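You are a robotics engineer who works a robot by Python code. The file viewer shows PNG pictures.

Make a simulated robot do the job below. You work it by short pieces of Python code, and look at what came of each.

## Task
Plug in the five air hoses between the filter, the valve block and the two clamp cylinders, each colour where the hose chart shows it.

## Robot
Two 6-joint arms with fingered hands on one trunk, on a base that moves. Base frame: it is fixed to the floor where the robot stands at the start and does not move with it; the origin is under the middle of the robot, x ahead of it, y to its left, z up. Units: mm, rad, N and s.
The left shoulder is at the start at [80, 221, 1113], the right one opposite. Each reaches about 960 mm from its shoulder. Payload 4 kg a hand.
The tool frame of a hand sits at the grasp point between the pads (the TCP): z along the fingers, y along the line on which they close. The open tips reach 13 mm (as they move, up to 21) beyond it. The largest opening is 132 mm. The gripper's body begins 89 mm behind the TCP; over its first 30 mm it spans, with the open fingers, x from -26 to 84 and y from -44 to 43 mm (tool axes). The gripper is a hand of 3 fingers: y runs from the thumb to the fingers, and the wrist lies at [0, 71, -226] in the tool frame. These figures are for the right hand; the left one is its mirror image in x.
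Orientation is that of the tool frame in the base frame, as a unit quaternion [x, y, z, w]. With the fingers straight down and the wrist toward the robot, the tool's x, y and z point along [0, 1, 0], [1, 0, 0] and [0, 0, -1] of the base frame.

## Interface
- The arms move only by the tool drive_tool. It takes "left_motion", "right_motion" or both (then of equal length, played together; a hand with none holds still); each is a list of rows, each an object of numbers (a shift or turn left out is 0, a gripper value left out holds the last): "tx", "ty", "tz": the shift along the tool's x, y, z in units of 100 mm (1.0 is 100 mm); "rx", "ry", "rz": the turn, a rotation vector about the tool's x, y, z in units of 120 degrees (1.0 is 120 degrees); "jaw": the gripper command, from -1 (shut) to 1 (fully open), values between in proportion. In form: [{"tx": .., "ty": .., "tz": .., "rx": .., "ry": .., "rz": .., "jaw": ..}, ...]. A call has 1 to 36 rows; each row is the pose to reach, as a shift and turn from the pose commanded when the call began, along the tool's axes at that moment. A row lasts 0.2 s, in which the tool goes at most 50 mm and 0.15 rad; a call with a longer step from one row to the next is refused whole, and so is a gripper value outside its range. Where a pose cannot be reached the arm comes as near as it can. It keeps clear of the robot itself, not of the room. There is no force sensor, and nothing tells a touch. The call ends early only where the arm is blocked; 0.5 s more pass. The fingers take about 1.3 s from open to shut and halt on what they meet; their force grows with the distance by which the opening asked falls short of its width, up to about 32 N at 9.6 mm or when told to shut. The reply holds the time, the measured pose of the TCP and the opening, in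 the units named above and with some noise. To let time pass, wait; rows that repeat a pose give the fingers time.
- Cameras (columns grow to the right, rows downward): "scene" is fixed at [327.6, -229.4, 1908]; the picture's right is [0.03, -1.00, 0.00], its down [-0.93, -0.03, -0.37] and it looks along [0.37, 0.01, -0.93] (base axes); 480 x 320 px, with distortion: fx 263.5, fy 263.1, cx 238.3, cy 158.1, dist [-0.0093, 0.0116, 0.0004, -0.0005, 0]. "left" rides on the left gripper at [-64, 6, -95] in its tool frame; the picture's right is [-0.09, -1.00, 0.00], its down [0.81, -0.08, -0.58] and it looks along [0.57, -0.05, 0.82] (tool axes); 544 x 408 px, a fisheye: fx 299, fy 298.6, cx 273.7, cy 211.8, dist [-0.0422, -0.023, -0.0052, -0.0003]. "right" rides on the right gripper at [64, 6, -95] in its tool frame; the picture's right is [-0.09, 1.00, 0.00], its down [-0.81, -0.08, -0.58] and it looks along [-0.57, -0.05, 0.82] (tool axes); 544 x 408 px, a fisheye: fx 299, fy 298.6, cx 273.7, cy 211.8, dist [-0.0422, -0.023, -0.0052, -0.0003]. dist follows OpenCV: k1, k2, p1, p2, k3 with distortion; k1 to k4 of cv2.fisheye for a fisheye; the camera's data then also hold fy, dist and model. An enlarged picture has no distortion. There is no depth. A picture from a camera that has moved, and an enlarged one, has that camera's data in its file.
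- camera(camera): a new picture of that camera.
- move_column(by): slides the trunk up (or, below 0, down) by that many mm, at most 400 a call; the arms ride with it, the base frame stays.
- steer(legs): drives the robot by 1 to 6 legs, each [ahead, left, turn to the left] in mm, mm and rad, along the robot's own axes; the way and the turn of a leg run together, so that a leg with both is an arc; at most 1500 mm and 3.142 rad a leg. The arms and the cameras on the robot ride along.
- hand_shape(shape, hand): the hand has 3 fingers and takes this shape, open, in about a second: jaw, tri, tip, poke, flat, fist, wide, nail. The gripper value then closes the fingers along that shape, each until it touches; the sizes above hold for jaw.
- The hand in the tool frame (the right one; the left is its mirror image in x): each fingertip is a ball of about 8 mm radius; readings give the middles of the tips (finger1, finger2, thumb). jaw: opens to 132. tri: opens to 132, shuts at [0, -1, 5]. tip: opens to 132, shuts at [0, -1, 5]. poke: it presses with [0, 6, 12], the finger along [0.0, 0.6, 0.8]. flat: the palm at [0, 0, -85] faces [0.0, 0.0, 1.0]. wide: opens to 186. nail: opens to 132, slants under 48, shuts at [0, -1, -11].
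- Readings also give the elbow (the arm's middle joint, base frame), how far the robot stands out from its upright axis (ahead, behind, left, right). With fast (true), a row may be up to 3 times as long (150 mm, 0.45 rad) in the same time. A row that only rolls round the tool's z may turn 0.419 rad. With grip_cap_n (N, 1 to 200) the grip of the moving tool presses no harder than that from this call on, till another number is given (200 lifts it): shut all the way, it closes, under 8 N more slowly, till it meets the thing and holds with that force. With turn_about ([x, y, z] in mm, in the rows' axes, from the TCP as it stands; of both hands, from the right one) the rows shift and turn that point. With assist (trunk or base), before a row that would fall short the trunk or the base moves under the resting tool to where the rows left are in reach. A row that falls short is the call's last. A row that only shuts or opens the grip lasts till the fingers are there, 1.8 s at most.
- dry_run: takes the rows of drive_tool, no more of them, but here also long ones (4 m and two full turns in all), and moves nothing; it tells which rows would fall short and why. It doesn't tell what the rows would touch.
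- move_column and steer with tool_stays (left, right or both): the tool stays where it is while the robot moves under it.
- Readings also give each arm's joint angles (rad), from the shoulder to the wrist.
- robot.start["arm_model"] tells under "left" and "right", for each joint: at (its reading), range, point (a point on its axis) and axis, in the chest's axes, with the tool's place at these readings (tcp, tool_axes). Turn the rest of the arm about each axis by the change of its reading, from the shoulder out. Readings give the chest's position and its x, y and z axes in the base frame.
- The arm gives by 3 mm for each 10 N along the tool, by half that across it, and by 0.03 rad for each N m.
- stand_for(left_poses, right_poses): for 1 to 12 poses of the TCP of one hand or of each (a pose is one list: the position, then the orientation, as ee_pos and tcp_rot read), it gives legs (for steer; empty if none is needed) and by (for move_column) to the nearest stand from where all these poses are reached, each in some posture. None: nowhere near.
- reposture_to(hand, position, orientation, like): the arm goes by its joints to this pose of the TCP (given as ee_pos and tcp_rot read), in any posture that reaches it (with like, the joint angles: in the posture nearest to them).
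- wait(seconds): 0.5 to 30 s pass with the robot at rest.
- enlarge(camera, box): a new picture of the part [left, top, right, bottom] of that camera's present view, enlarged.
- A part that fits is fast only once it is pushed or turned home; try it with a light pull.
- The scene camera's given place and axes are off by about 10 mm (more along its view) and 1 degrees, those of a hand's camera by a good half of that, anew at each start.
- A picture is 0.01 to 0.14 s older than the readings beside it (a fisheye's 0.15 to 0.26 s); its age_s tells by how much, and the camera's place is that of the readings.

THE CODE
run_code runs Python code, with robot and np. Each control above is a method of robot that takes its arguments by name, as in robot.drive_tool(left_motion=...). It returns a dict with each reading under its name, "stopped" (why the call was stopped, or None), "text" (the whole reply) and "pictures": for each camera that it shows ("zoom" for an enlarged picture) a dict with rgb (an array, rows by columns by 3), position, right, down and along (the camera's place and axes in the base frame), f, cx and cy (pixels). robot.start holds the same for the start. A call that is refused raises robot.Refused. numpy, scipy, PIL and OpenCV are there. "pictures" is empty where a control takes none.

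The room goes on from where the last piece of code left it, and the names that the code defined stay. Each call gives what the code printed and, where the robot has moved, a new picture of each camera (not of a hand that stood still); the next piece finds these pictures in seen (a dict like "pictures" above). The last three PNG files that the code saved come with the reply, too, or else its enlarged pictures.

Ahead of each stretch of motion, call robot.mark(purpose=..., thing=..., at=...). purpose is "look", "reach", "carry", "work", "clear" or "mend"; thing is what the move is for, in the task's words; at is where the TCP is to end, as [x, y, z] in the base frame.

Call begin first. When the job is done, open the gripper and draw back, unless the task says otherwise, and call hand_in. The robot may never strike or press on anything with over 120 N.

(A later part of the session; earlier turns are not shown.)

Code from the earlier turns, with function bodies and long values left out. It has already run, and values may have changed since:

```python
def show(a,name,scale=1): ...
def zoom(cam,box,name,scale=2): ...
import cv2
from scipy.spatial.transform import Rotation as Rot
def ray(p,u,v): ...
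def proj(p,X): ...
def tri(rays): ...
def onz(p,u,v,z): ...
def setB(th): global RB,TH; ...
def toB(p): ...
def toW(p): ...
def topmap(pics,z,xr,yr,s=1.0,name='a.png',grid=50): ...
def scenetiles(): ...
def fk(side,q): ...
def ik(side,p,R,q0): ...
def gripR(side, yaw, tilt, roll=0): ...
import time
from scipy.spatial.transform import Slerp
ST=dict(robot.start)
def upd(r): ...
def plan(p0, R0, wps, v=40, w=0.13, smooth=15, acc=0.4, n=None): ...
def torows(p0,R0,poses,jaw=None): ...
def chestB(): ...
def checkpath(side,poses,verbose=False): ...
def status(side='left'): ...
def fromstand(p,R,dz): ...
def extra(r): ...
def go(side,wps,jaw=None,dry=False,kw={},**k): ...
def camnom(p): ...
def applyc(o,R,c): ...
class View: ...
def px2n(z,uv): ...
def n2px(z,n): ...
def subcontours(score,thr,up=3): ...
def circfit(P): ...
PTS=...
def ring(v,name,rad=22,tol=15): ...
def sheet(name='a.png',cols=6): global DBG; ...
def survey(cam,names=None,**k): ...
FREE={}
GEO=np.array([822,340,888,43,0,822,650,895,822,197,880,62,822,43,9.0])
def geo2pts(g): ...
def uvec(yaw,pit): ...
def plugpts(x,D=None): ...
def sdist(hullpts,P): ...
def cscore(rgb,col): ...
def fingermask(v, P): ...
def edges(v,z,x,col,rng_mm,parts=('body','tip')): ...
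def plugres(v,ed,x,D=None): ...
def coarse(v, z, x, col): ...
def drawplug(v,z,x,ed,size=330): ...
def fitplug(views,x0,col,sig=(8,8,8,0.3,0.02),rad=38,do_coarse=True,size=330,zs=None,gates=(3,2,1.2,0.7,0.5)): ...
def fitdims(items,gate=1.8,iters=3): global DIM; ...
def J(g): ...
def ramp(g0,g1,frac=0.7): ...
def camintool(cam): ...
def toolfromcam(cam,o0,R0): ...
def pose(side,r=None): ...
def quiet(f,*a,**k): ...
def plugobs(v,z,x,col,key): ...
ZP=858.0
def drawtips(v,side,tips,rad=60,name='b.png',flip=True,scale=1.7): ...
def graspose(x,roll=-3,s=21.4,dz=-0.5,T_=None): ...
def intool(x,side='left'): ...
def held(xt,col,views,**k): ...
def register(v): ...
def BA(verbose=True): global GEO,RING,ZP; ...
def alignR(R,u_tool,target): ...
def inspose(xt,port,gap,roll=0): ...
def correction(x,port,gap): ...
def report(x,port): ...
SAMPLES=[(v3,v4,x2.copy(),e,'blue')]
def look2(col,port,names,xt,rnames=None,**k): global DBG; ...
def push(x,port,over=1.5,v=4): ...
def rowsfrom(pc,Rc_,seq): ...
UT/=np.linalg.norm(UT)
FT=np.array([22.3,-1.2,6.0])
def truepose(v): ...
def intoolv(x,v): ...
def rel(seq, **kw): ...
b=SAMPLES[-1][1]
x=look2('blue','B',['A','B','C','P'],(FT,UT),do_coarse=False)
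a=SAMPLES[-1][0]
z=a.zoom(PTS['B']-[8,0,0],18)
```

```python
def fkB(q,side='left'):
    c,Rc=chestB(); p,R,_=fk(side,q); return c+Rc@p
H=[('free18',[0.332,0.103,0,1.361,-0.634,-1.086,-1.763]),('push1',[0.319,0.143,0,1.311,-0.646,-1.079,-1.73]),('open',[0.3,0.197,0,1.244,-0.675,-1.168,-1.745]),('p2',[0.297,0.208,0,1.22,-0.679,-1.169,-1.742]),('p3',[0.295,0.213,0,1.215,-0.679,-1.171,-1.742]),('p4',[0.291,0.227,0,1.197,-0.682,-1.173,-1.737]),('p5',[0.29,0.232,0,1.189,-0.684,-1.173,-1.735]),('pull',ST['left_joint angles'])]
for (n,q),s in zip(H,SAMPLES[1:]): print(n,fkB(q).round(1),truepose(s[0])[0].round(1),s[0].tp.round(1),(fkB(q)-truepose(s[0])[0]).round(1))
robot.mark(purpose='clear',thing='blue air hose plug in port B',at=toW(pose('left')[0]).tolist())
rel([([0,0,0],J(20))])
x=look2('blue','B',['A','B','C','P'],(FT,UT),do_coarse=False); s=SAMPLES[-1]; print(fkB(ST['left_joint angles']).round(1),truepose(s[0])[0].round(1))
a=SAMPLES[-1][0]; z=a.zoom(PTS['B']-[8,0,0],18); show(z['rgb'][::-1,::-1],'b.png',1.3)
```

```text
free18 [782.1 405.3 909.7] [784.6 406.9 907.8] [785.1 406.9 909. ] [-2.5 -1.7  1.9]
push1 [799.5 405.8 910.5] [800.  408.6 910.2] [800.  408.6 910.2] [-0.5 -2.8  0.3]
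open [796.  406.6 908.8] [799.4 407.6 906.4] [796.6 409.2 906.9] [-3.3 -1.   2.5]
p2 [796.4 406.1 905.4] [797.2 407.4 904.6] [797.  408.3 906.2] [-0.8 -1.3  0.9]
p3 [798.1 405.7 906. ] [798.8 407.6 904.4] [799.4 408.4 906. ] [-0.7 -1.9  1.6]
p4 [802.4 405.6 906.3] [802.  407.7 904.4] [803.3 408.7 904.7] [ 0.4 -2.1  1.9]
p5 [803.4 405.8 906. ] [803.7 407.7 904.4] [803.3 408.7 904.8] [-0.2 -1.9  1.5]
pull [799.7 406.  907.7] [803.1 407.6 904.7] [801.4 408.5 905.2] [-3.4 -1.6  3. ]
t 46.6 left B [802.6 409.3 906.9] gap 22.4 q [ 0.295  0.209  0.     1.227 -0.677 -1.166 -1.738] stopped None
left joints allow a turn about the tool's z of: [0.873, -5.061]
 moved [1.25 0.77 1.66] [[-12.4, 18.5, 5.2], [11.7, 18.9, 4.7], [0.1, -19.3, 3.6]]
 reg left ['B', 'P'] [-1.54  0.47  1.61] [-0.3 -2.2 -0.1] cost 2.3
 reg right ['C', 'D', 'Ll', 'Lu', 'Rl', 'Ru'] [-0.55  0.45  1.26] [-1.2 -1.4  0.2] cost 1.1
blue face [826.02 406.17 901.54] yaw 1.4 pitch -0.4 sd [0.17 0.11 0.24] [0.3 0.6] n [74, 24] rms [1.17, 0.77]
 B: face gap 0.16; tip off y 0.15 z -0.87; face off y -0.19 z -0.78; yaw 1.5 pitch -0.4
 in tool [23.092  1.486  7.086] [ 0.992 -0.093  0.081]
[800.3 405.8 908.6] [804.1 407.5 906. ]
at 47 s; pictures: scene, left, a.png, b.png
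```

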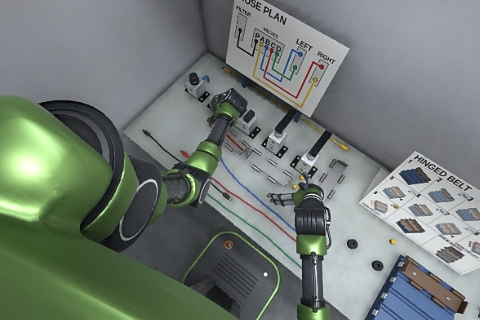

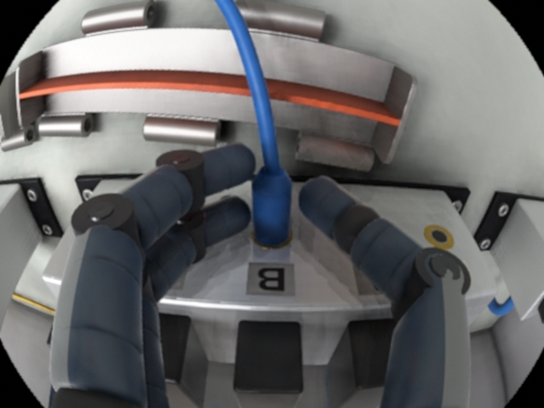

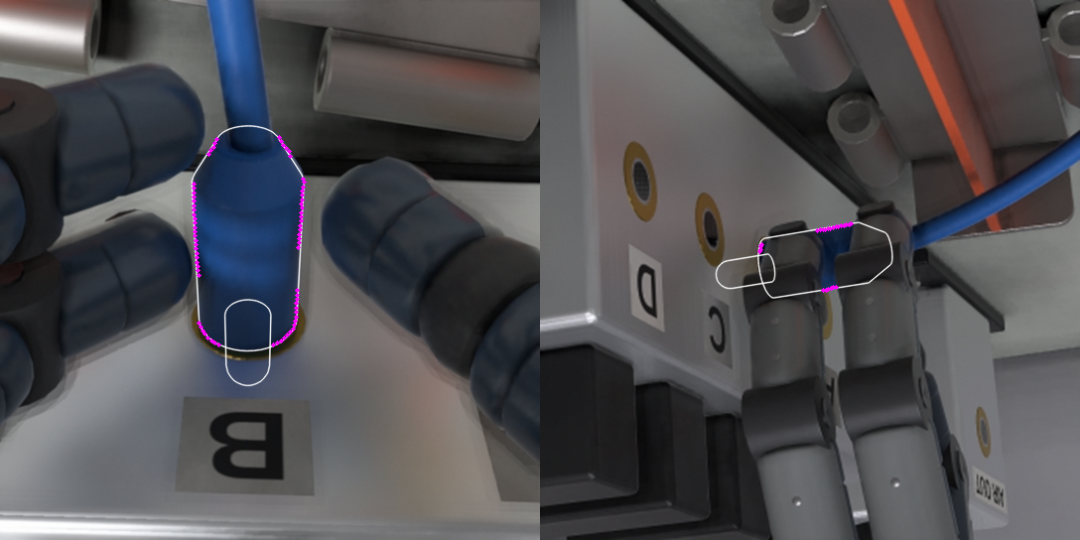

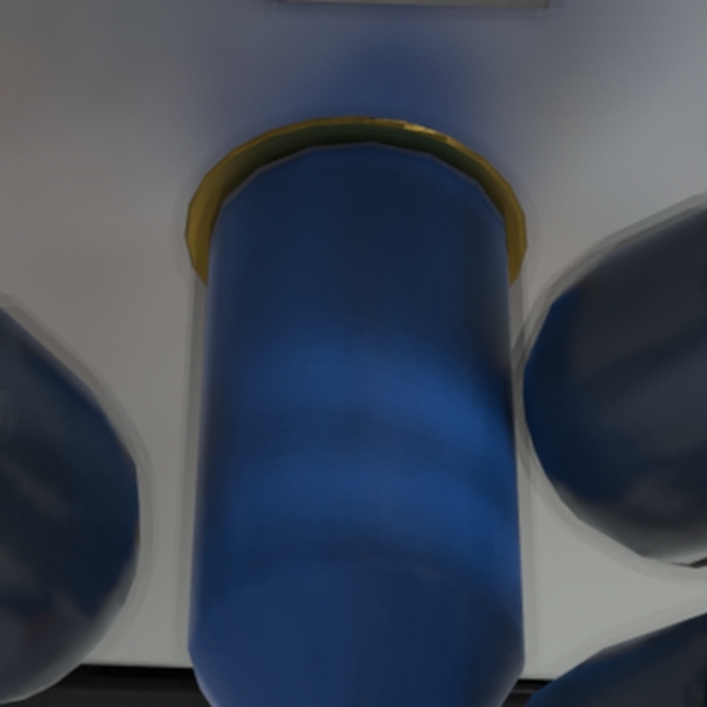

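```python
T=2
def graspose(x,roll=0,s=21.8,press=1.2,T_=None):
    T_=T if T_ is None else T_
    u=uvec(x[3],0); R=gripR('left',np.degrees(x[3]),T_,roll)
    c=np.r_[(x[:3]-u*s)[:2],x[2]]; p=c-R@np.array([0,-0.4,6.3])
    low=min((R@np.array(t))[2] for t in([-12,20,6.2],[12,20,6.2],[0,-20,6.2])); p[2]=x[2]-low-press
    return p,R
xr=np.r_[FREE['rL']+[0,10,0],np.radians(90),0]
pg,Rg=graspose(xr); ph=pg+[0,0,28]; Rh=gripR('left',90,T,-4)
p,R=pose('left')
wps=[(p+[-3,0,32],R,16),((700,430,945),gripR('left',40,T,-10)),(ph+[4,0,10],gripR('left',88,T,-6)),(ph,Rh,20)]
ps=plan(p,R,wps,v=40,w=0.14,smooth=8); print(len(ps),checkpath('left',ps))
robot.mark(purpose='reach',thing='red air hose, left plug',at=toW(pg).tolist())
r=go('left',wps,v=40,w=0.14,smooth=8,jaw=lambda n:[None]*5+[J(29)]*(n-5))
a=quiet(survey,'left',['F','P','A','C','D'],tol=8); b=quiet(survey,'right',['C','D','A','Ll','Lu','Rl','Ru'],tol=8); register(a); register(b); DBG=[]
x,e=fitplug([a,b],xr,'red',size=450,sig=(3,3,3,.1,.02)); print(intool(x))
xB,e=fitplug([b],np.r_[PTS['B'],0,0],'blue',size=450,sig=(2,.3,.3,.02,.02),do_coarse=False,rad=30); report(xB,'B'); sheet('a.png',cols=3)
z=b.zoom(PTS['B']-[8,0,0],20); show(z['rgb'][::-1,::-1],'b.png',1.3)
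```

```text
16 (np.float64(0.0906359660209588), array([ 0.672,  0.009,  0.   ,  1.444, -0.434, -1.916, -0.728]))
t 50.5 left B [586.5 444.1 894.6] gap 28.4 q [ 0.67  -0.003  0.     1.464 -0.429 -1.92  -0.73 ] stopped None
left joints allow a turn about the tool's z of: [2.094, -0.175]
 rows 16 err [-0.3 -1.4  1.3] rot [-0.002 -0.003 -0.002]
 reg left ['F'] [-0.03 -0.02 -0.03] [ 0.  -0.1  0.1] cost 0.0
 reg right ['C', 'D', 'A', 'Ll', 'Lu', 'Rl', 'Ru'] [-0.71 -0.9   0.64] [ 0.5 -0.9  0.8] cost 1.4
red face [586.08 468.31 859.67] yaw 89.9 pitch 1.5 sd [0.04 0.14 0.18] [0.1 0.4] n [139, 55] rms [0.3, 0.34]
(array([22.996, -2.995, 35.589]), array([1.   , 0.002, 0.008]))
blue face [826.15 406.41 902.29] yaw 0.4 pitch 1.4 sd [0.24 0.29 0.16] [1.1 0.5] n [107] rms [0.48]
 B: face gap 0.03; tip off y 0.15 z 0.28; face off y 0.05 z -0.03; yaw 0.5 pitch 1.4
at 50 s; pictures: scene, left, a.png, b.png
```

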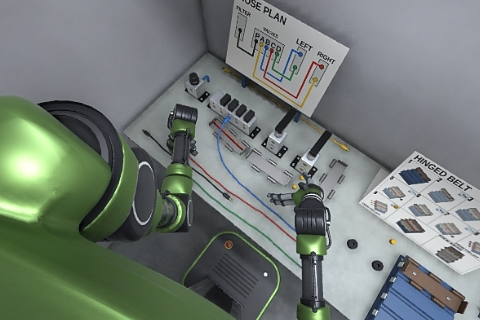

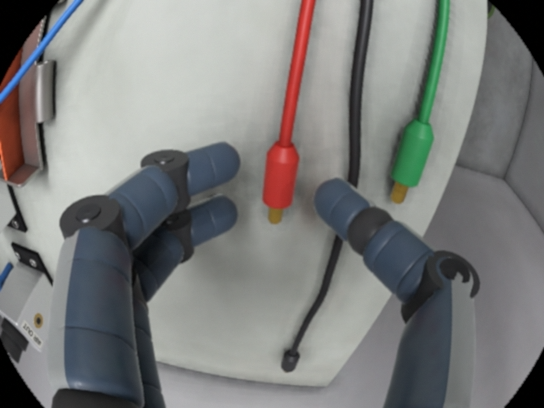

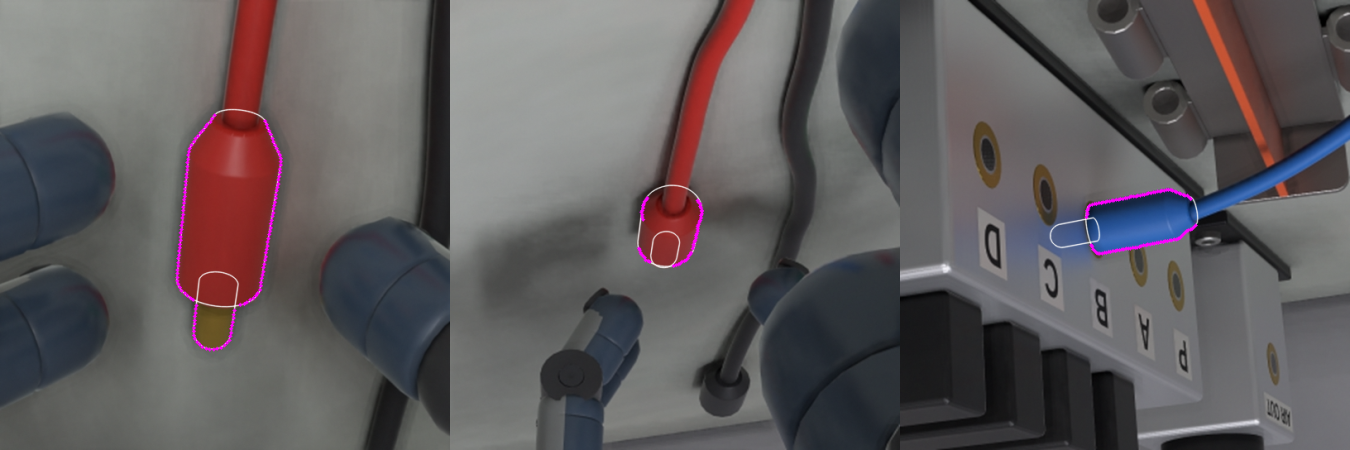

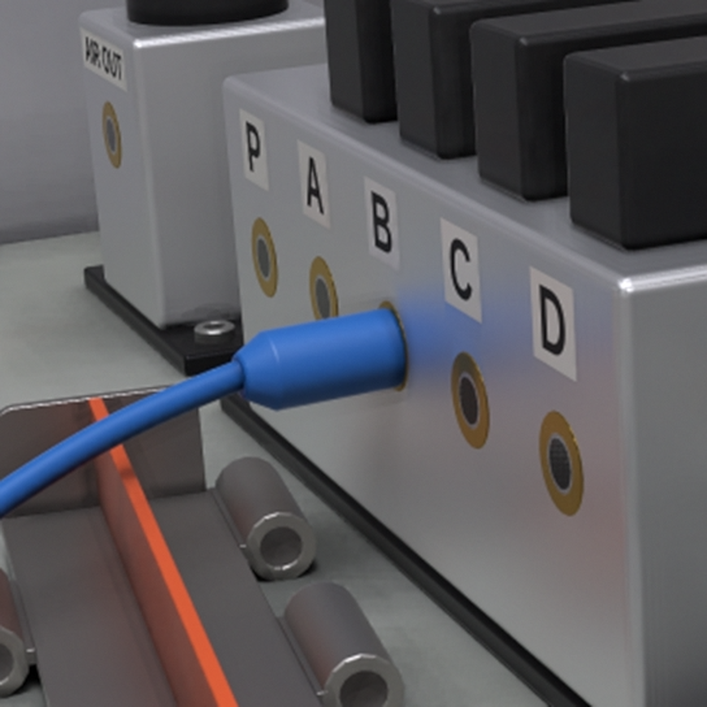

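```python
def grasp(x,v,roll=0,gap=None,dy=0,**k):
    # x: plug in registered bench axes as seen from view v; moves relative to the true hand pose
    pt,Rt=truepose(v); pg,Rg=graspose(x,roll,**k); pg=pg+Rg[:,1]*dy
    h=pt[2]-pg[2]; poses=plan(pt,Rt,[(pg+[0,0,min(12,h*0.45)],Rg),(pg,Rg,6)],v=14,w=0.06,smooth=3)
    rows=torows(pt,Rt,poses,None if gap is None else J(gap)); rows.append(dict(rows[-1],jaw=-1.0))
    r=upd(robot.drive_tool(left_motion=rows)); status(); extra(r); print(r['left_fingertips'],len(rows))
x[4]=0; x[2]=ZP
grasp(x,a,gap=25,dy=0.7)
xt=(np.array([23.5,-0.8,7.5]),np.array([0.997,-0.06,0.03]))
a=View('left'); b=quiet(survey,'right',['C','D','Ll','Lu','Rl','Ru'],tol=8); register(b); DBG=[]
x,xt=held(xt,'red',[a]); sheet('a.png',cols=1)
z=b.zoom(pose('left')[0],35); show(z['rgb'][::-1,::-1],'b.png',1.3)
```

```text
t 53.4 left B [586.3 446.7 865.5] gap 8.7 q [ 0.648  0.066  0.     1.283 -0.454 -1.888 -0.681] stopped None
left joints allow a turn about the tool's z of: [2.269, -0.524]
[[-11.9, 9.7, 5.5], [11.6, 12.2, 4.9], [-0.3, -11.8, 2.3]] 7
 reg right ['C', 'D', 'Ll', 'Lu', 'Rl', 'Ru'] [-0.38 -0.91  0.53] [ 0.4 -0.7  0.7] cost 1.0
red face [584.3  474.45 854.78] yaw 90.9 pitch 0.4 sd [0.07 0.6  0.71] [0.2 0.9] n [67] rms [1.23]
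 in tool [27.5  -2.08 11.52] [ 1.    -0.018  0.022]
at 54 s; pictures: scene, left, a.png, b.png
```

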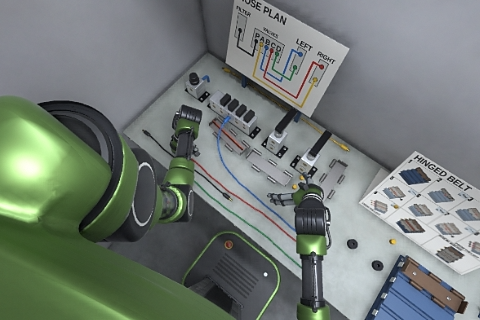

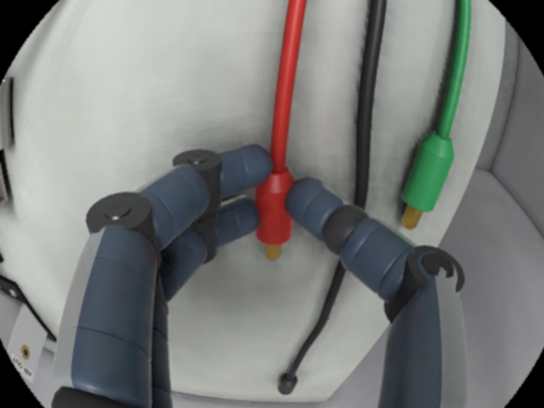

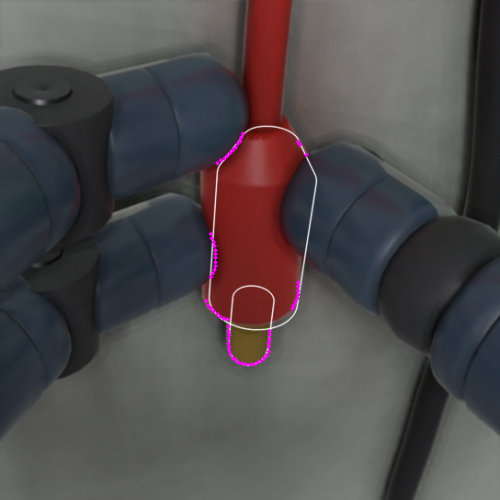

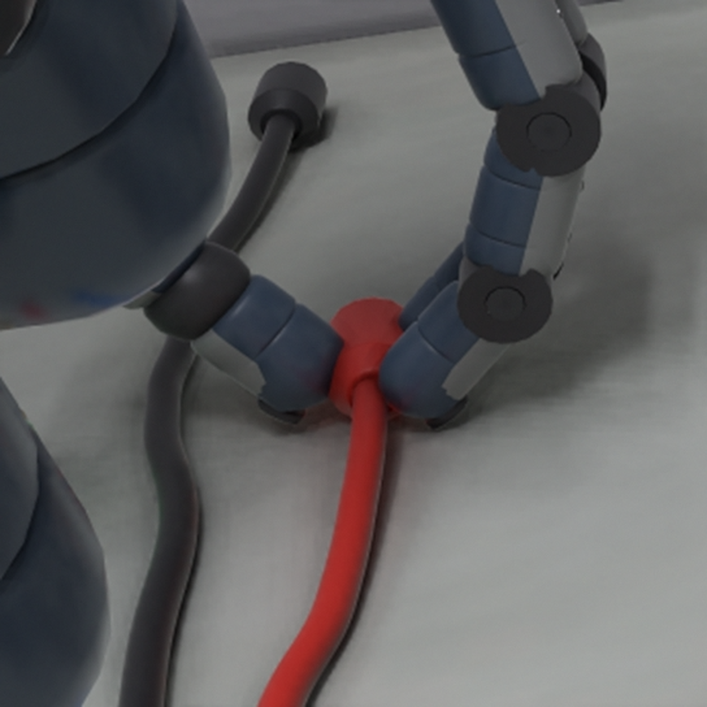

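```python
def fingermask(v,P):
    lv=LASTL[0]; p,R=truepose(lv); o,_=v.pose(); m=np.zeros(len(P),bool); _,d=v.ray(P)
    if lv.t!=v.t: return m
    ft=np.array(ST['left_fingertips'])
    for i,(x0,z0,dr) in enumerate(((-12,5,[0,.64,-.77]),(12,5,[0,.64,-.77]),(0,3.6,[0,-.77,-.64]))):
        for s in np.arange(0,26,3.):
            X=p+R@(np.array([x0,ft[i,1],z0])+np.array(dr)*s)-o
            m|=np.linalg.norm(np.cross(d,X),axis=1)<(8.5 if v.cam=='left' else 9.5)+s*0.08
    return m
LASTL=[a]
_vinit=View.__init__
def _vi(s,cam):
    _vinit(s,cam)
    if cam=='left': LASTL[0]=s
View.__init__=_vi
xt=(np.array([23.5,-0.8,7.5]),np.array([0.997,-0.06,0.03]))
x,xt=held(xt,'red',[a],do_coarse=False); sheet('a.png',cols=1)
```

```text
red face [585.27 469.46 859.11] yaw 94.1 pitch 3.1 sd [0.1  0.63 0.65] [0.3 0.7] n [53] rms [0.39]
 in tool [22.64 -1.11  7.05] [ 0.997 -0.074 -0.025]
at 54 s; pictures: a.png
```

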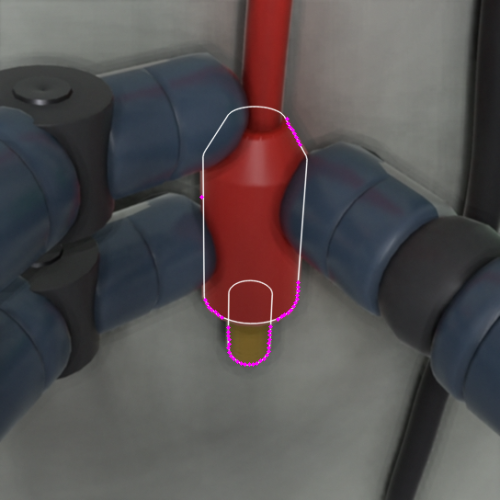

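```python
pi,Ri=inspose(xt,'C',25,roll=8); p,R=pose('left')
wps=[(p+[3,0,35],gripR('left',88,T,-6),20),((690,400,935),gripR('left',35,T,-6)),(pi+[-14,0,18],Ri),(pi,Ri,15)]
ps=plan(p,R,wps,v=35,w=0.14,smooth=8); print(len(ps),checkpath('left',ps))
robot.mark(purpose='carry',thing='red air hose, left plug to valve port C',at=toW(pi).tolist())
r=go('left',wps,v=35,w=0.14,smooth=8); print(r['left_fingertips'])
x=look2('red','C',['P','A','C','D','Ll'],xt,rnames=['C','D','Ll','Lu','Rl','Ru']); print(intoolv(x,SAMPLES[-1][0]))
```

```text
17 (np.float64(0.11443505661735065), array([ 0.13 ,  0.169,  0.   ,  1.247, -0.85 , -1.329, -1.629]))
t 57.6 left B [779.3 362.9 910.1] gap 9.6 q [ 0.12   0.161  0.     1.264 -0.855 -1.339 -1.623] stopped None
left joints allow a turn about the tool's z of: [1.047, -4.887]
 rows 17 err [ 0.7 -0.8  0.1] rot [ 0.007 -0.002 -0.001]
[[-11.9, 9.7, 5.5], [12.2, 13.4, 6.7], [-0.1, -10.8, 3.5]]
 reg left ['P', 'C', 'D', 'Ll'] [-0.97  0.55  0.28] [-0.2 -0.6 -3.2] cost 1.6
 reg right ['C', 'D', 'Ll', 'Lu', 'Rl', 'Ru'] [-0.5  -0.93  0.56] [ 0.6 -0.8  0.7] cost 1.0
red face [800.49 361.9  904.63] yaw 1.4 pitch -0.4 sd [0.21 0.08 0.23] [0.3 0.9] n [35, 14] rms [0.65, 0.28]
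 C: face gap 25.61; tip off y -1.93 z 2.23; face off y -2.27 z 2.31; yaw 1.5 pitch -0.4
 in tool [21.35   0.146  4.761] [ 0.995 -0.099 -0.013]
(array([20.631, -0.803,  4.867]), array([ 0.995, -0.097, -0.012]))
at 58 s; pictures: scene, left, a.png
```

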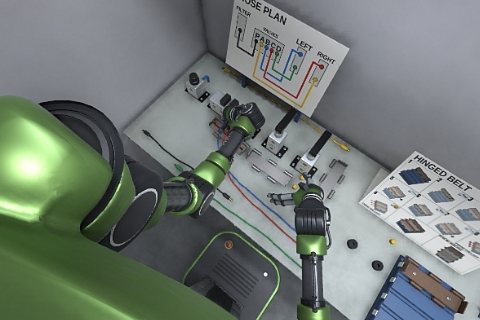

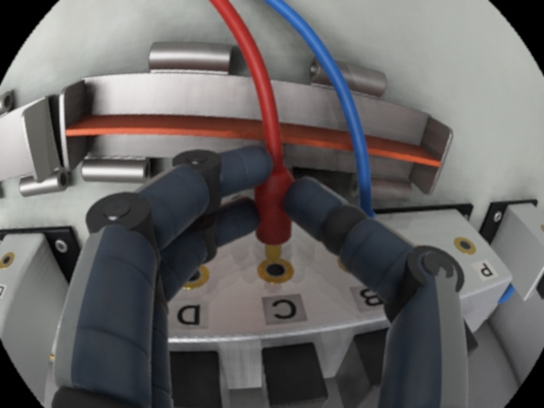

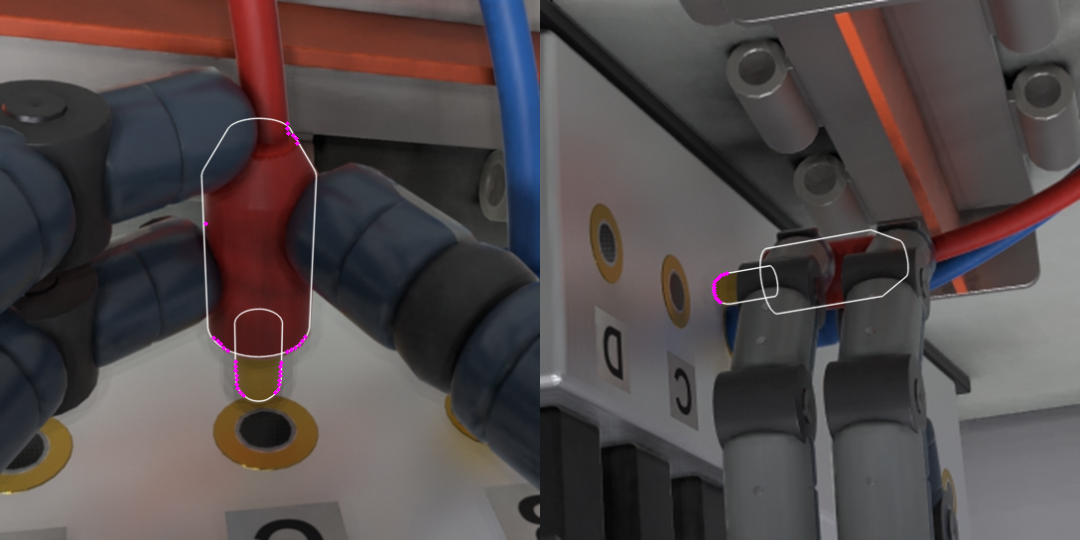

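```python
def push(x,v,port,over=5,vs=4):
    ax=uvec(GEO[4],0); gap=(PTS[port]-x[:3])@ax
    p0,R0=truepose(v); xt=intoolv(x,v); R1=alignR(R0,xt[1],ax); f=lambda g:PTS[port]-ax*g-R1@xt[0]
    p1=f(min(gap,17.5)); p2=f(-over)
    n1=max(1,int(np.ceil(np.linalg.norm(p1-p0)/4))); n2=int(np.ceil(np.linalg.norm(p2-p1)/vs))
    sl=Slerp([0,1],Rot.from_matrix([R0,R1]))
    poses=[(p0+(p1-p0)*(i+1)/n1,sl((i+1)/n1).as_matrix()) for i in range(n1)]+[(p1+(p2-p1)*(i+1)/n2,R1) for i in range(n2)]
    r=upd(robot.drive_tool(left_motion=torows(p0,R0,poses))); status(); extra(r); print(r['left_fingertips'])
    global CMD; CMD=p2; return xt
def after(col,port,names,xt,rn):
    x=look2(col,port,names,xt,rnames=rn,do_coarse=False,sig=(3,1,1,.05,.05)); a,b=SAMPLES[-1][:2]
    print(' true in tool',*intoolv(x,a),'give',(CMD-truepose(a)[0]).round(1))
    z=a.zoom(PTS[port]-[8,0,0],18); im=z['rgb'][::-1,::-1]; z=b.zoom(PTS[port]-[8,0,0],24)
    show(np.hstack([cv2.resize(im,(544,544)),cv2.resize(z['rgb'][::-1,::-1],(544,544))]) if z else im,'b.png'); return x
robot.mark(purpose='work',thing='red air hose, push into valve port C',at=toW(pi+[25,0,0]).tolist())
xt=push(x,SAMPLES[-1][0],'C',over=5)
x=after('red','C',['P','C','D','Ll'],xt,['D','Ll','Lu','Rl','Ru'])
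```

```text
t 59.8 left B [790.5 367.4 905.2] gap 9.7 q [ 0.124  0.227  0.     1.152 -0.862 -1.304 -1.625] stopped None
left joints allow a turn about the tool's z of: [1.047, -4.887]
[[-12.0, 11.2, 6.1], [12.2, 13.4, 6.7], [-0.1, -10.8, 3.5]]
 reg left ['P', 'C'] [-1.14  1.04  1.86] [-0.6 -1.6 -0.8] cost 3.1
 reg right ['D', 'Ll', 'Lu', 'Rl', 'Ru'] [-0.37  0.28  1.39] [-1.5 -2.3  0.8] cost 1.4
red face [812.26 365.86 898.15] yaw -0.1 pitch -4.0 sd [0.27 0.1  0.41] [0.2 0.9] n [25, 10] rms [0.53, 0.64]
 C: face gap 13.85; tip off y 1.72 z -5.08; face off y 1.72 z -4.17; yaw -0.0 pitch -4.0
 in tool [22.14   0.305  5.91 ] [ 0.996 -0.089  0.032]
 true in tool [20.042 -0.841  5.035] [ 0.995 -0.089  0.033] give [18.1 -1.6  3.5]
at 60 s; pictures: scene, right, left, a.png, b.png
```

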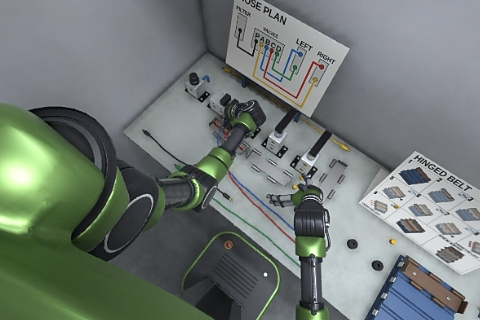

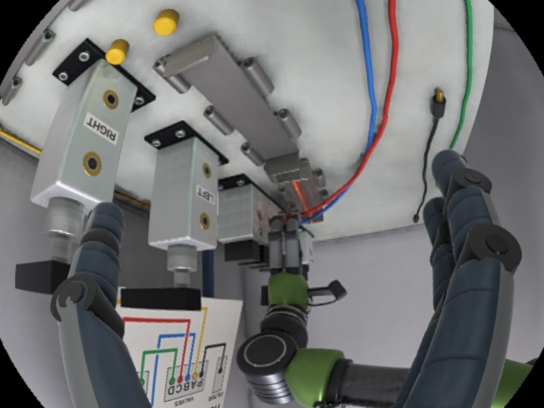

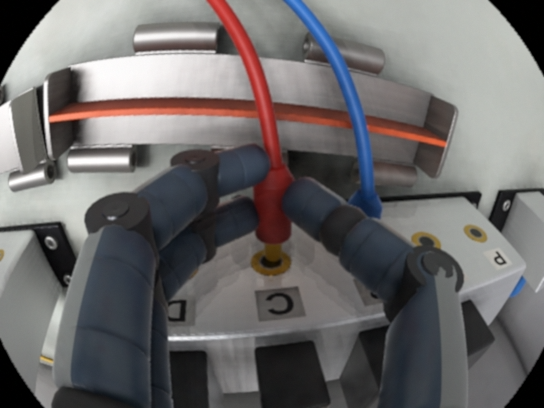

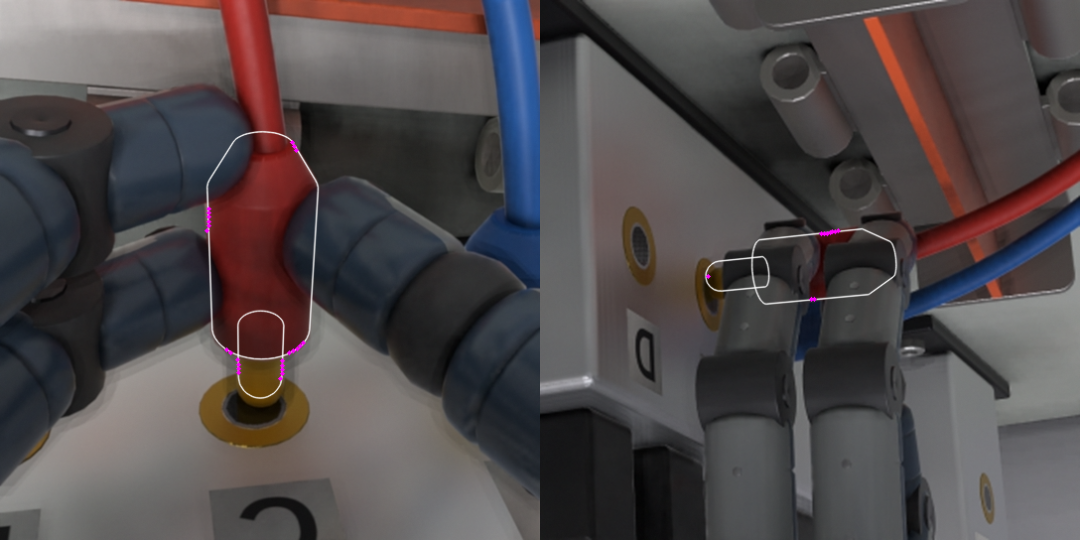

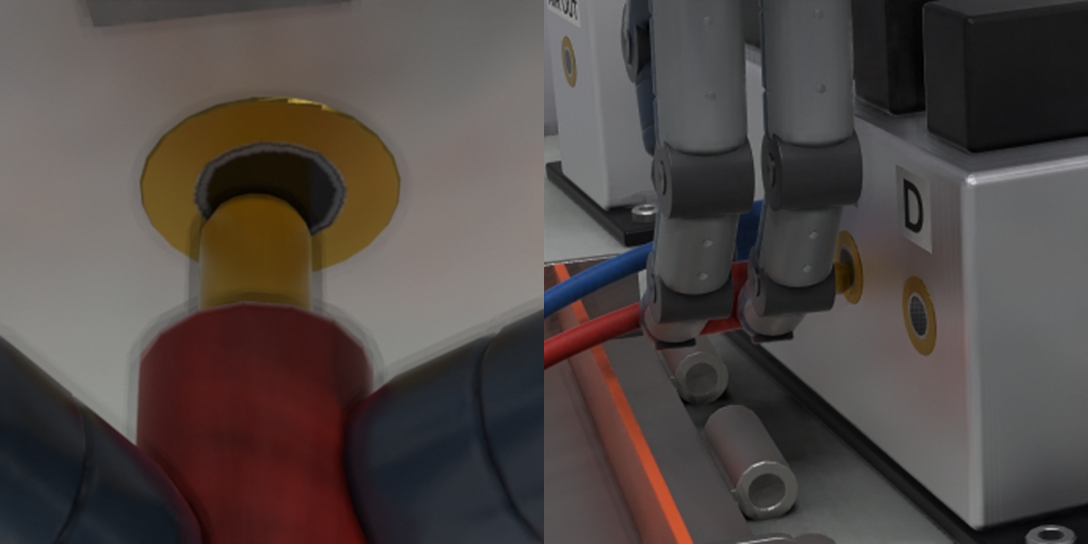

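```python
print(ST['chest position'],ST['chest axes'],ST['robot x, y, heading'],fkB(ST['left_joint angles']),truepose(SAMPLES[-1][0])[0])
robot.mark(purpose='mend',thing='red air hose, line up with port C again',at=toW(pose('left')[0]+[-3,0,3]).tolist())
rel([([-8,0,0],None),([-16,0,0],None),([-20,0,0],None),([-22,0,0],None)]); CMD=CMD+[-22,0,0]
x=look2('red','C',['P','C','D','Ll'],xt,rnames=['C','D','Ll','Lu','Rl','Ru'],do_coarse=False); a=SAMPLES[-1][0]; print(intoolv(x,a),'give',(CMD-truepose(a)[0]).round(1))
print(ST['chest position'],ST['chest axes'],ST['robot x, y, heading'],fkB(ST['left_joint angles']),truepose(a)[0])
z=a.zoom(PTS['C']-[8,0,0],18); show(z['rgb'][::-1,::-1],'b.png',1.3)
```

```text
[200.4, -183.5, 1576.2] [[0.8039, -0.5948, 0.0039], [0.5948, 0.8039, 0.0], [-0.0031, 0.0023, 1.0]] [202.8, -188.1, -0.633] [790.51  365.961 907.836] [792.427 366.212 904.018]
t 60.8 left B [789.5 366.4 905.7] gap 9.2 q [ 0.131  0.185  0.     1.22  -0.857 -1.299 -1.63 ] stopped None
left joints allow a turn about the tool's z of: [1.047, -4.887]
 moved [-1.16 -0.91  0.54] [[-11.4, 11.2, 5.8], [12.2, 13.4, 6.7], [-0.1, -10.8, 3.5]]
 reg left ['P', 'C'] [-0.11  0.64  2.12] [-0.6 -1.3  1.1] cost 2.0
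 reg right ['C', 'D', 'Ll', 'Lu', 'Rl', 'Ru'] [-0.16 -0.2   0.51] [-0.4 -2.3  0. ] cost 0.7
red face [810.84 365.94 900.07] yaw 0.4 pitch 0.1 sd [0.38 0.1  0.23] [0.4 2.1] n [24, 12] rms [1.05, 0.22]
 C: face gap 15.26; tip off y 1.90 z -2.23; face off y 1.79 z -2.25; yaw 0.5 pitch 0.1
 in tool [21.973  0.751  5.94 ] [ 0.994 -0.107 -0.015]
(array([19.873, -0.707,  4.098]), array([ 0.994, -0.108, -0.014])) give [-2.5 -2.   3. ]
[206.6, -188.9, 1576.0] [[0.8027, -0.5963, -0.0013], [0.5963, 0.8027, -0.0003], [0.0013, -0.0005, 1.0]] [203.5, -188.6, -0.635] [788.55  365.163 908.478] [791.056 366.608 904.575]
at 62 s; pictures: scene, right, a.png, b.png
```

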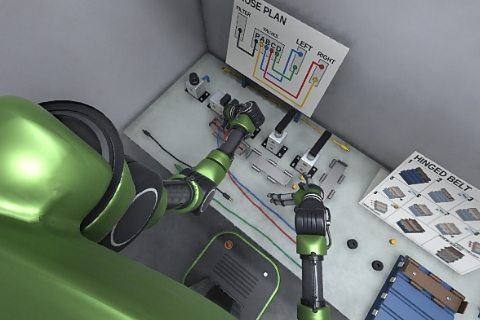

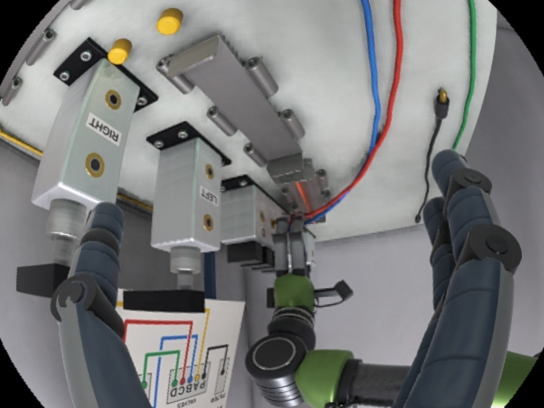

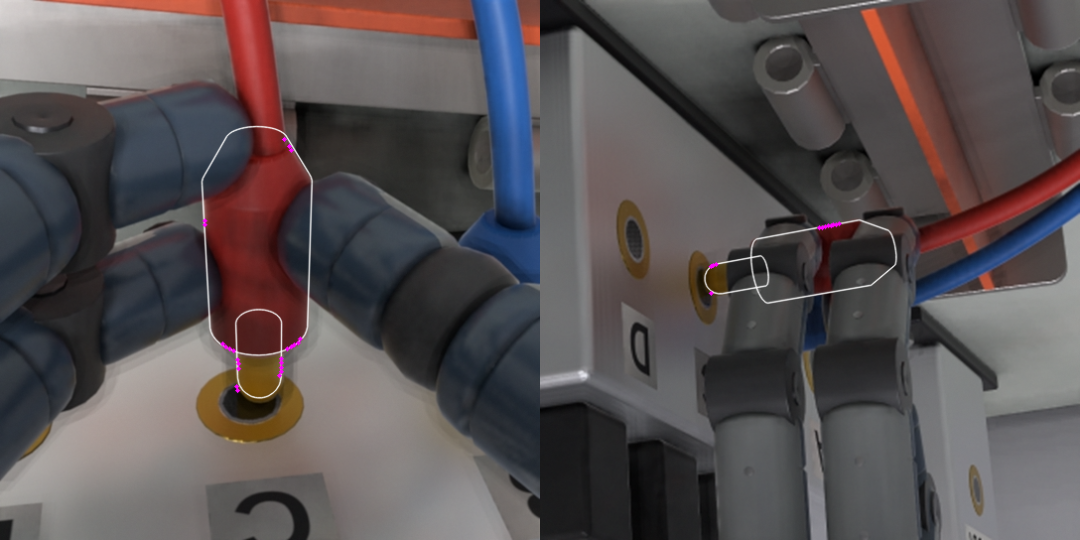

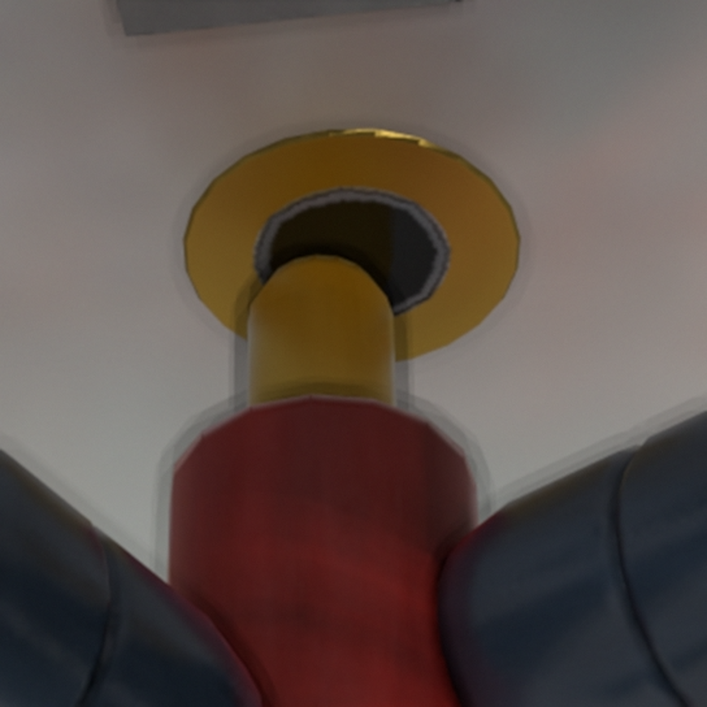

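```python
for s in SAMPLES[-4:]: print(s[0].t,'L',truepose(s[0])[0].round(1),s[0].tp.round(1),'R',truepose(s[1])[0].round(1),s[1].tp.round(1))
x=look2('red','C',['P','C','D','Ll'],xt,rnames=['C','D','Ll','Lu','Rl','Ru'],do_coarse=False); s=SAMPLES[-1]
print(s[0].t,'L',truepose(s[0])[0].round(1),s[0].tp.round(1),'R',truepose(s[1])[0].round(1),s[1].tp.round(1))
```

```text
46.6 L [804.1 407.5 906. ] [802.6 409.3 906.9] R [ 694.8   25.2 1009.9] [ 693.6   24.2 1009.8]
57.6 L [780.  361.8 910. ] [779.3 362.9 910.1] R [ 694.9   25.3 1009.9] [ 694.3   25.3 1011. ]
59.8 L [792.4 366.2 904. ] [790.5 367.4 905.2] R [ 690.5   25.3 1011.5] [ 689.4   24.1 1011.6]
60.8 L [791.1 366.6 904.6] [789.7 367.9 906.8] R [ 695.1   25.2 1010.1] [ 694.6   24.9 1010.4]
 reg left ['P', 'C'] [-1.36  0.35  1.89] [-0. -2. -1.] cost 2.8
 reg right ['C', 'D', 'Ll', 'Lu', 'Rl', 'Ru'] [-0.17 -0.2   0.51] [-0.4 -2.2  0. ] cost 0.7
red face [810.88 366.02 899.97] yaw 0.3 pitch 0.1 sd [0.22 0.1  0.25] [0.3 0.7] n [27, 12] rms [0.96, 0.44]
 C: face gap 15.22; tip off y 1.97 z -2.32; face off y 1.87 z -2.35; yaw 0.4 pitch 0.1
 in tool [22.009  0.675  6.047] [ 0.994 -0.106 -0.015]
60.8 L [790.5 366.6 905.1] [789.1 368.  906.7] R [ 695.1   25.2 1010.1] [ 694.6   24.9 1010.4]
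at 62 s; pictures: a.png
```

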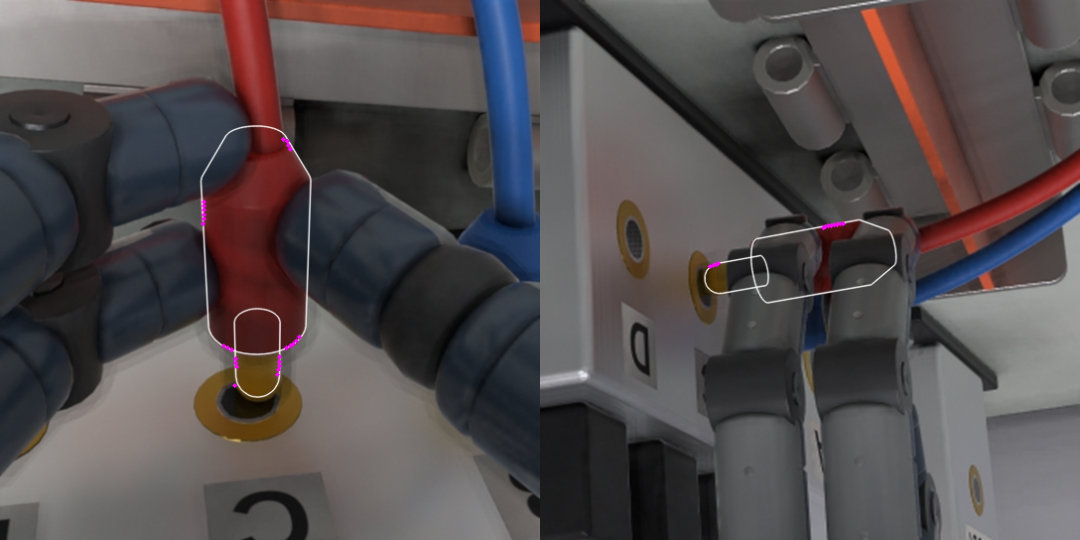

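```python
print(fkB([0.12,0.161,0,1.264,-0.855,-1.339,-1.623]),fkB(ST['left_joint angles']))
rel([([0,-1.0,1.2],None),([0.5,-1.9,2.3],None)]); CMD=CMD+[0.5,-1.9,2.3]; time.sleep(0.6)
x=look2('red','C',['P','C','D','Ll'],xt,rnames=['C','D','Ll','Lu','Rl','Ru'],do_coarse=False); a=SAMPLES[-1][0]; print(intoolv(x,a),'give',(CMD-truepose(a)[0]).round(1),fkB(ST['left_joint angles']))
z=a.zoom(PTS['C']-[8,0,0],18); show(z['rgb'][::-1,::-1],'b.png',1.3)
```

```text
[779.674 359.828 912.807] [788.55  365.163 908.478]
t 62.4 left B [788.5 365.2 907.3] gap 9.0 q [ 0.126  0.18   0.     1.232 -0.857 -1.304 -1.632] stopped None
left joints allow a turn about the tool's z of: [1.047, -4.887]
 moved [-0.63 -2.74  0.59] [[-11.4, 11.2, 5.8], [12.2, 13.4, 6.7], [-0.3, -9.7, 1.9]]
 reg left ['P', 'C'] [-0.27  0.46  1.98] [-0.1 -1.4 -1.9] cost 2.2
 reg right ['C', 'D', 'Ll', 'Lu', 'Rl', 'Ru'] [ 0.02 -0.22  0.62] [-0.4 -2.   0.1] cost 0.8
red face [810.4  364.42 900.87] yaw 0.3 pitch 0.1 sd [0.36 0.1  0.22] [0.3 2. ] n [29, 13] rms [1.33, 0.65]
 C: face gap 15.70; tip off y 0.38 z -1.43; face off y 0.27 z -1.45; yaw 0.5 pitch 0.1
 in tool [22.03  -0.502  5.893] [ 0.994 -0.107 -0.015]
(array([20.471, -0.788,  4.55 ]), array([ 0.994, -0.106, -0.015])) give [-1.  -2.3  4. ] [787.721 363.646 910.252]
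at 62 s; pictures: scene, a.png, b.png
```

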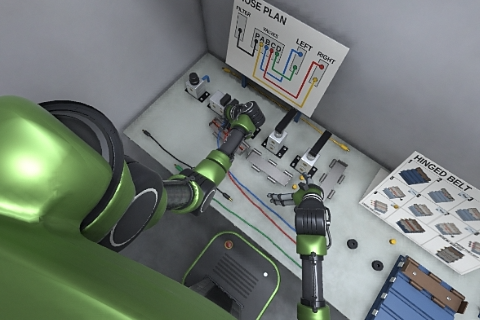

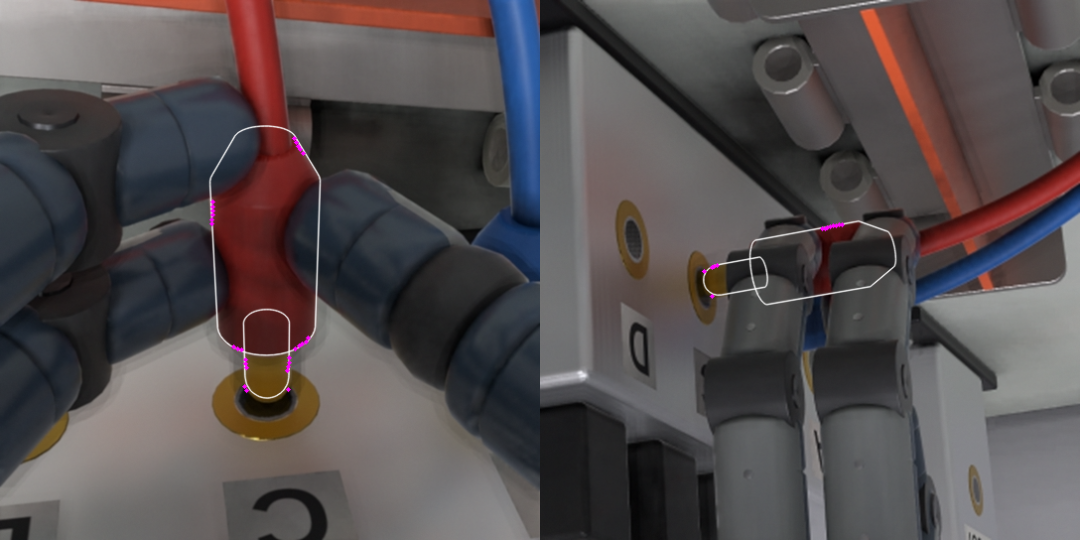

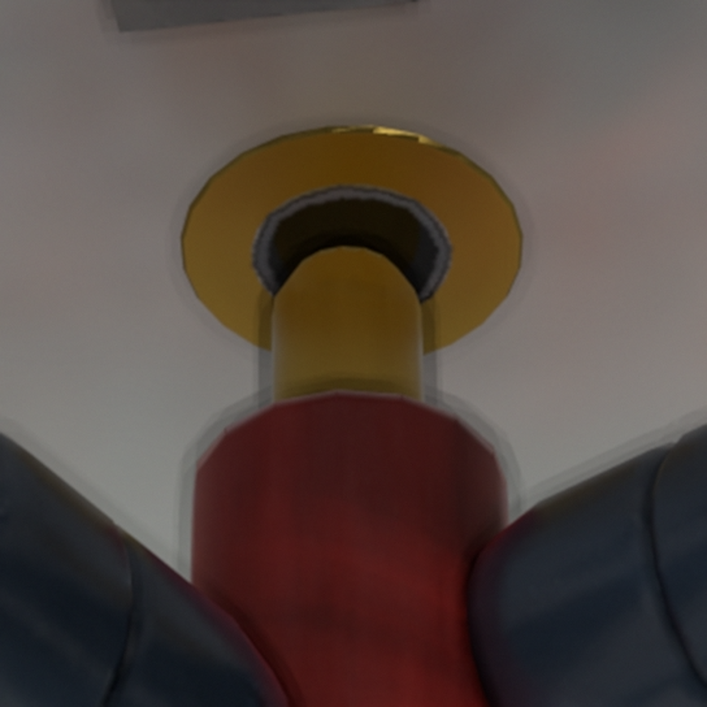

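```python
robot.mark(purpose='work',thing='red air hose, push into valve port C',at=toW(pose('left')[0]+[16,0,1.5]).tolist())
rel([([0.5,-0.3,1.6],None),([3,-0.3,1.6],None),([5.5,-0.3,1.6],None),([8,-0.3,1.6],None)]); CMD=CMD+[8,-0.3,1.6]; time.sleep(0.5)
RN=['D','Ll','Lu','Rl','Ru']
x=after('red','C',['P','C','D','Ll'],xt,RN); print(fkB(ST['left_joint angles']),chestB()[0])
```

```text
t 63.8 left B [795.3 363.4 909.5] gap 9.1 q [ 0.12   0.199  0.     1.21  -0.857 -1.309 -1.628] stopped None
left joints allow a turn about the tool's z of: [1.047, -4.887]
 moved [ 6.8  -1.87  2.23] [[-12.1, 11.8, 6.0], [12.2, 13.4, 6.7], [-0.3, -11.5, 1.7]]
 reg left ['P', 'C'] [ 0.37 -0.32  1.02] [ 0.5 -0.8 -1.4] cost 0.8
 reg right ['D', 'Ll', 'Lu', 'Rl', 'Ru'] [ 0.23 -0.1   0.48] [-0.4 -1.7 -0.1] cost 0.5
red face [816.59 363.46 903.63] yaw 0.4 pitch 1.9 sd [0.3  0.12 0.28] [0.3 0.6] n [24, 8] rms [0.81, 0.06]
 C: face gap 9.51; tip off y -0.55 z 1.74; face off y -0.68 z 1.31; yaw 0.6 pitch 1.9
 in tool [21.344 -1.414  5.42 ] [ 0.992 -0.113 -0.049]
 true in tool [21.099 -1.102  4.353] [ 0.992 -0.112 -0.05 ] give [ 1.5 -1.4  3. ]
[792.586 361.712 910.331] [ 277.127  -23.871 1574.8  ]
at 64 s; pictures: scene, left, a.png, b.png
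```

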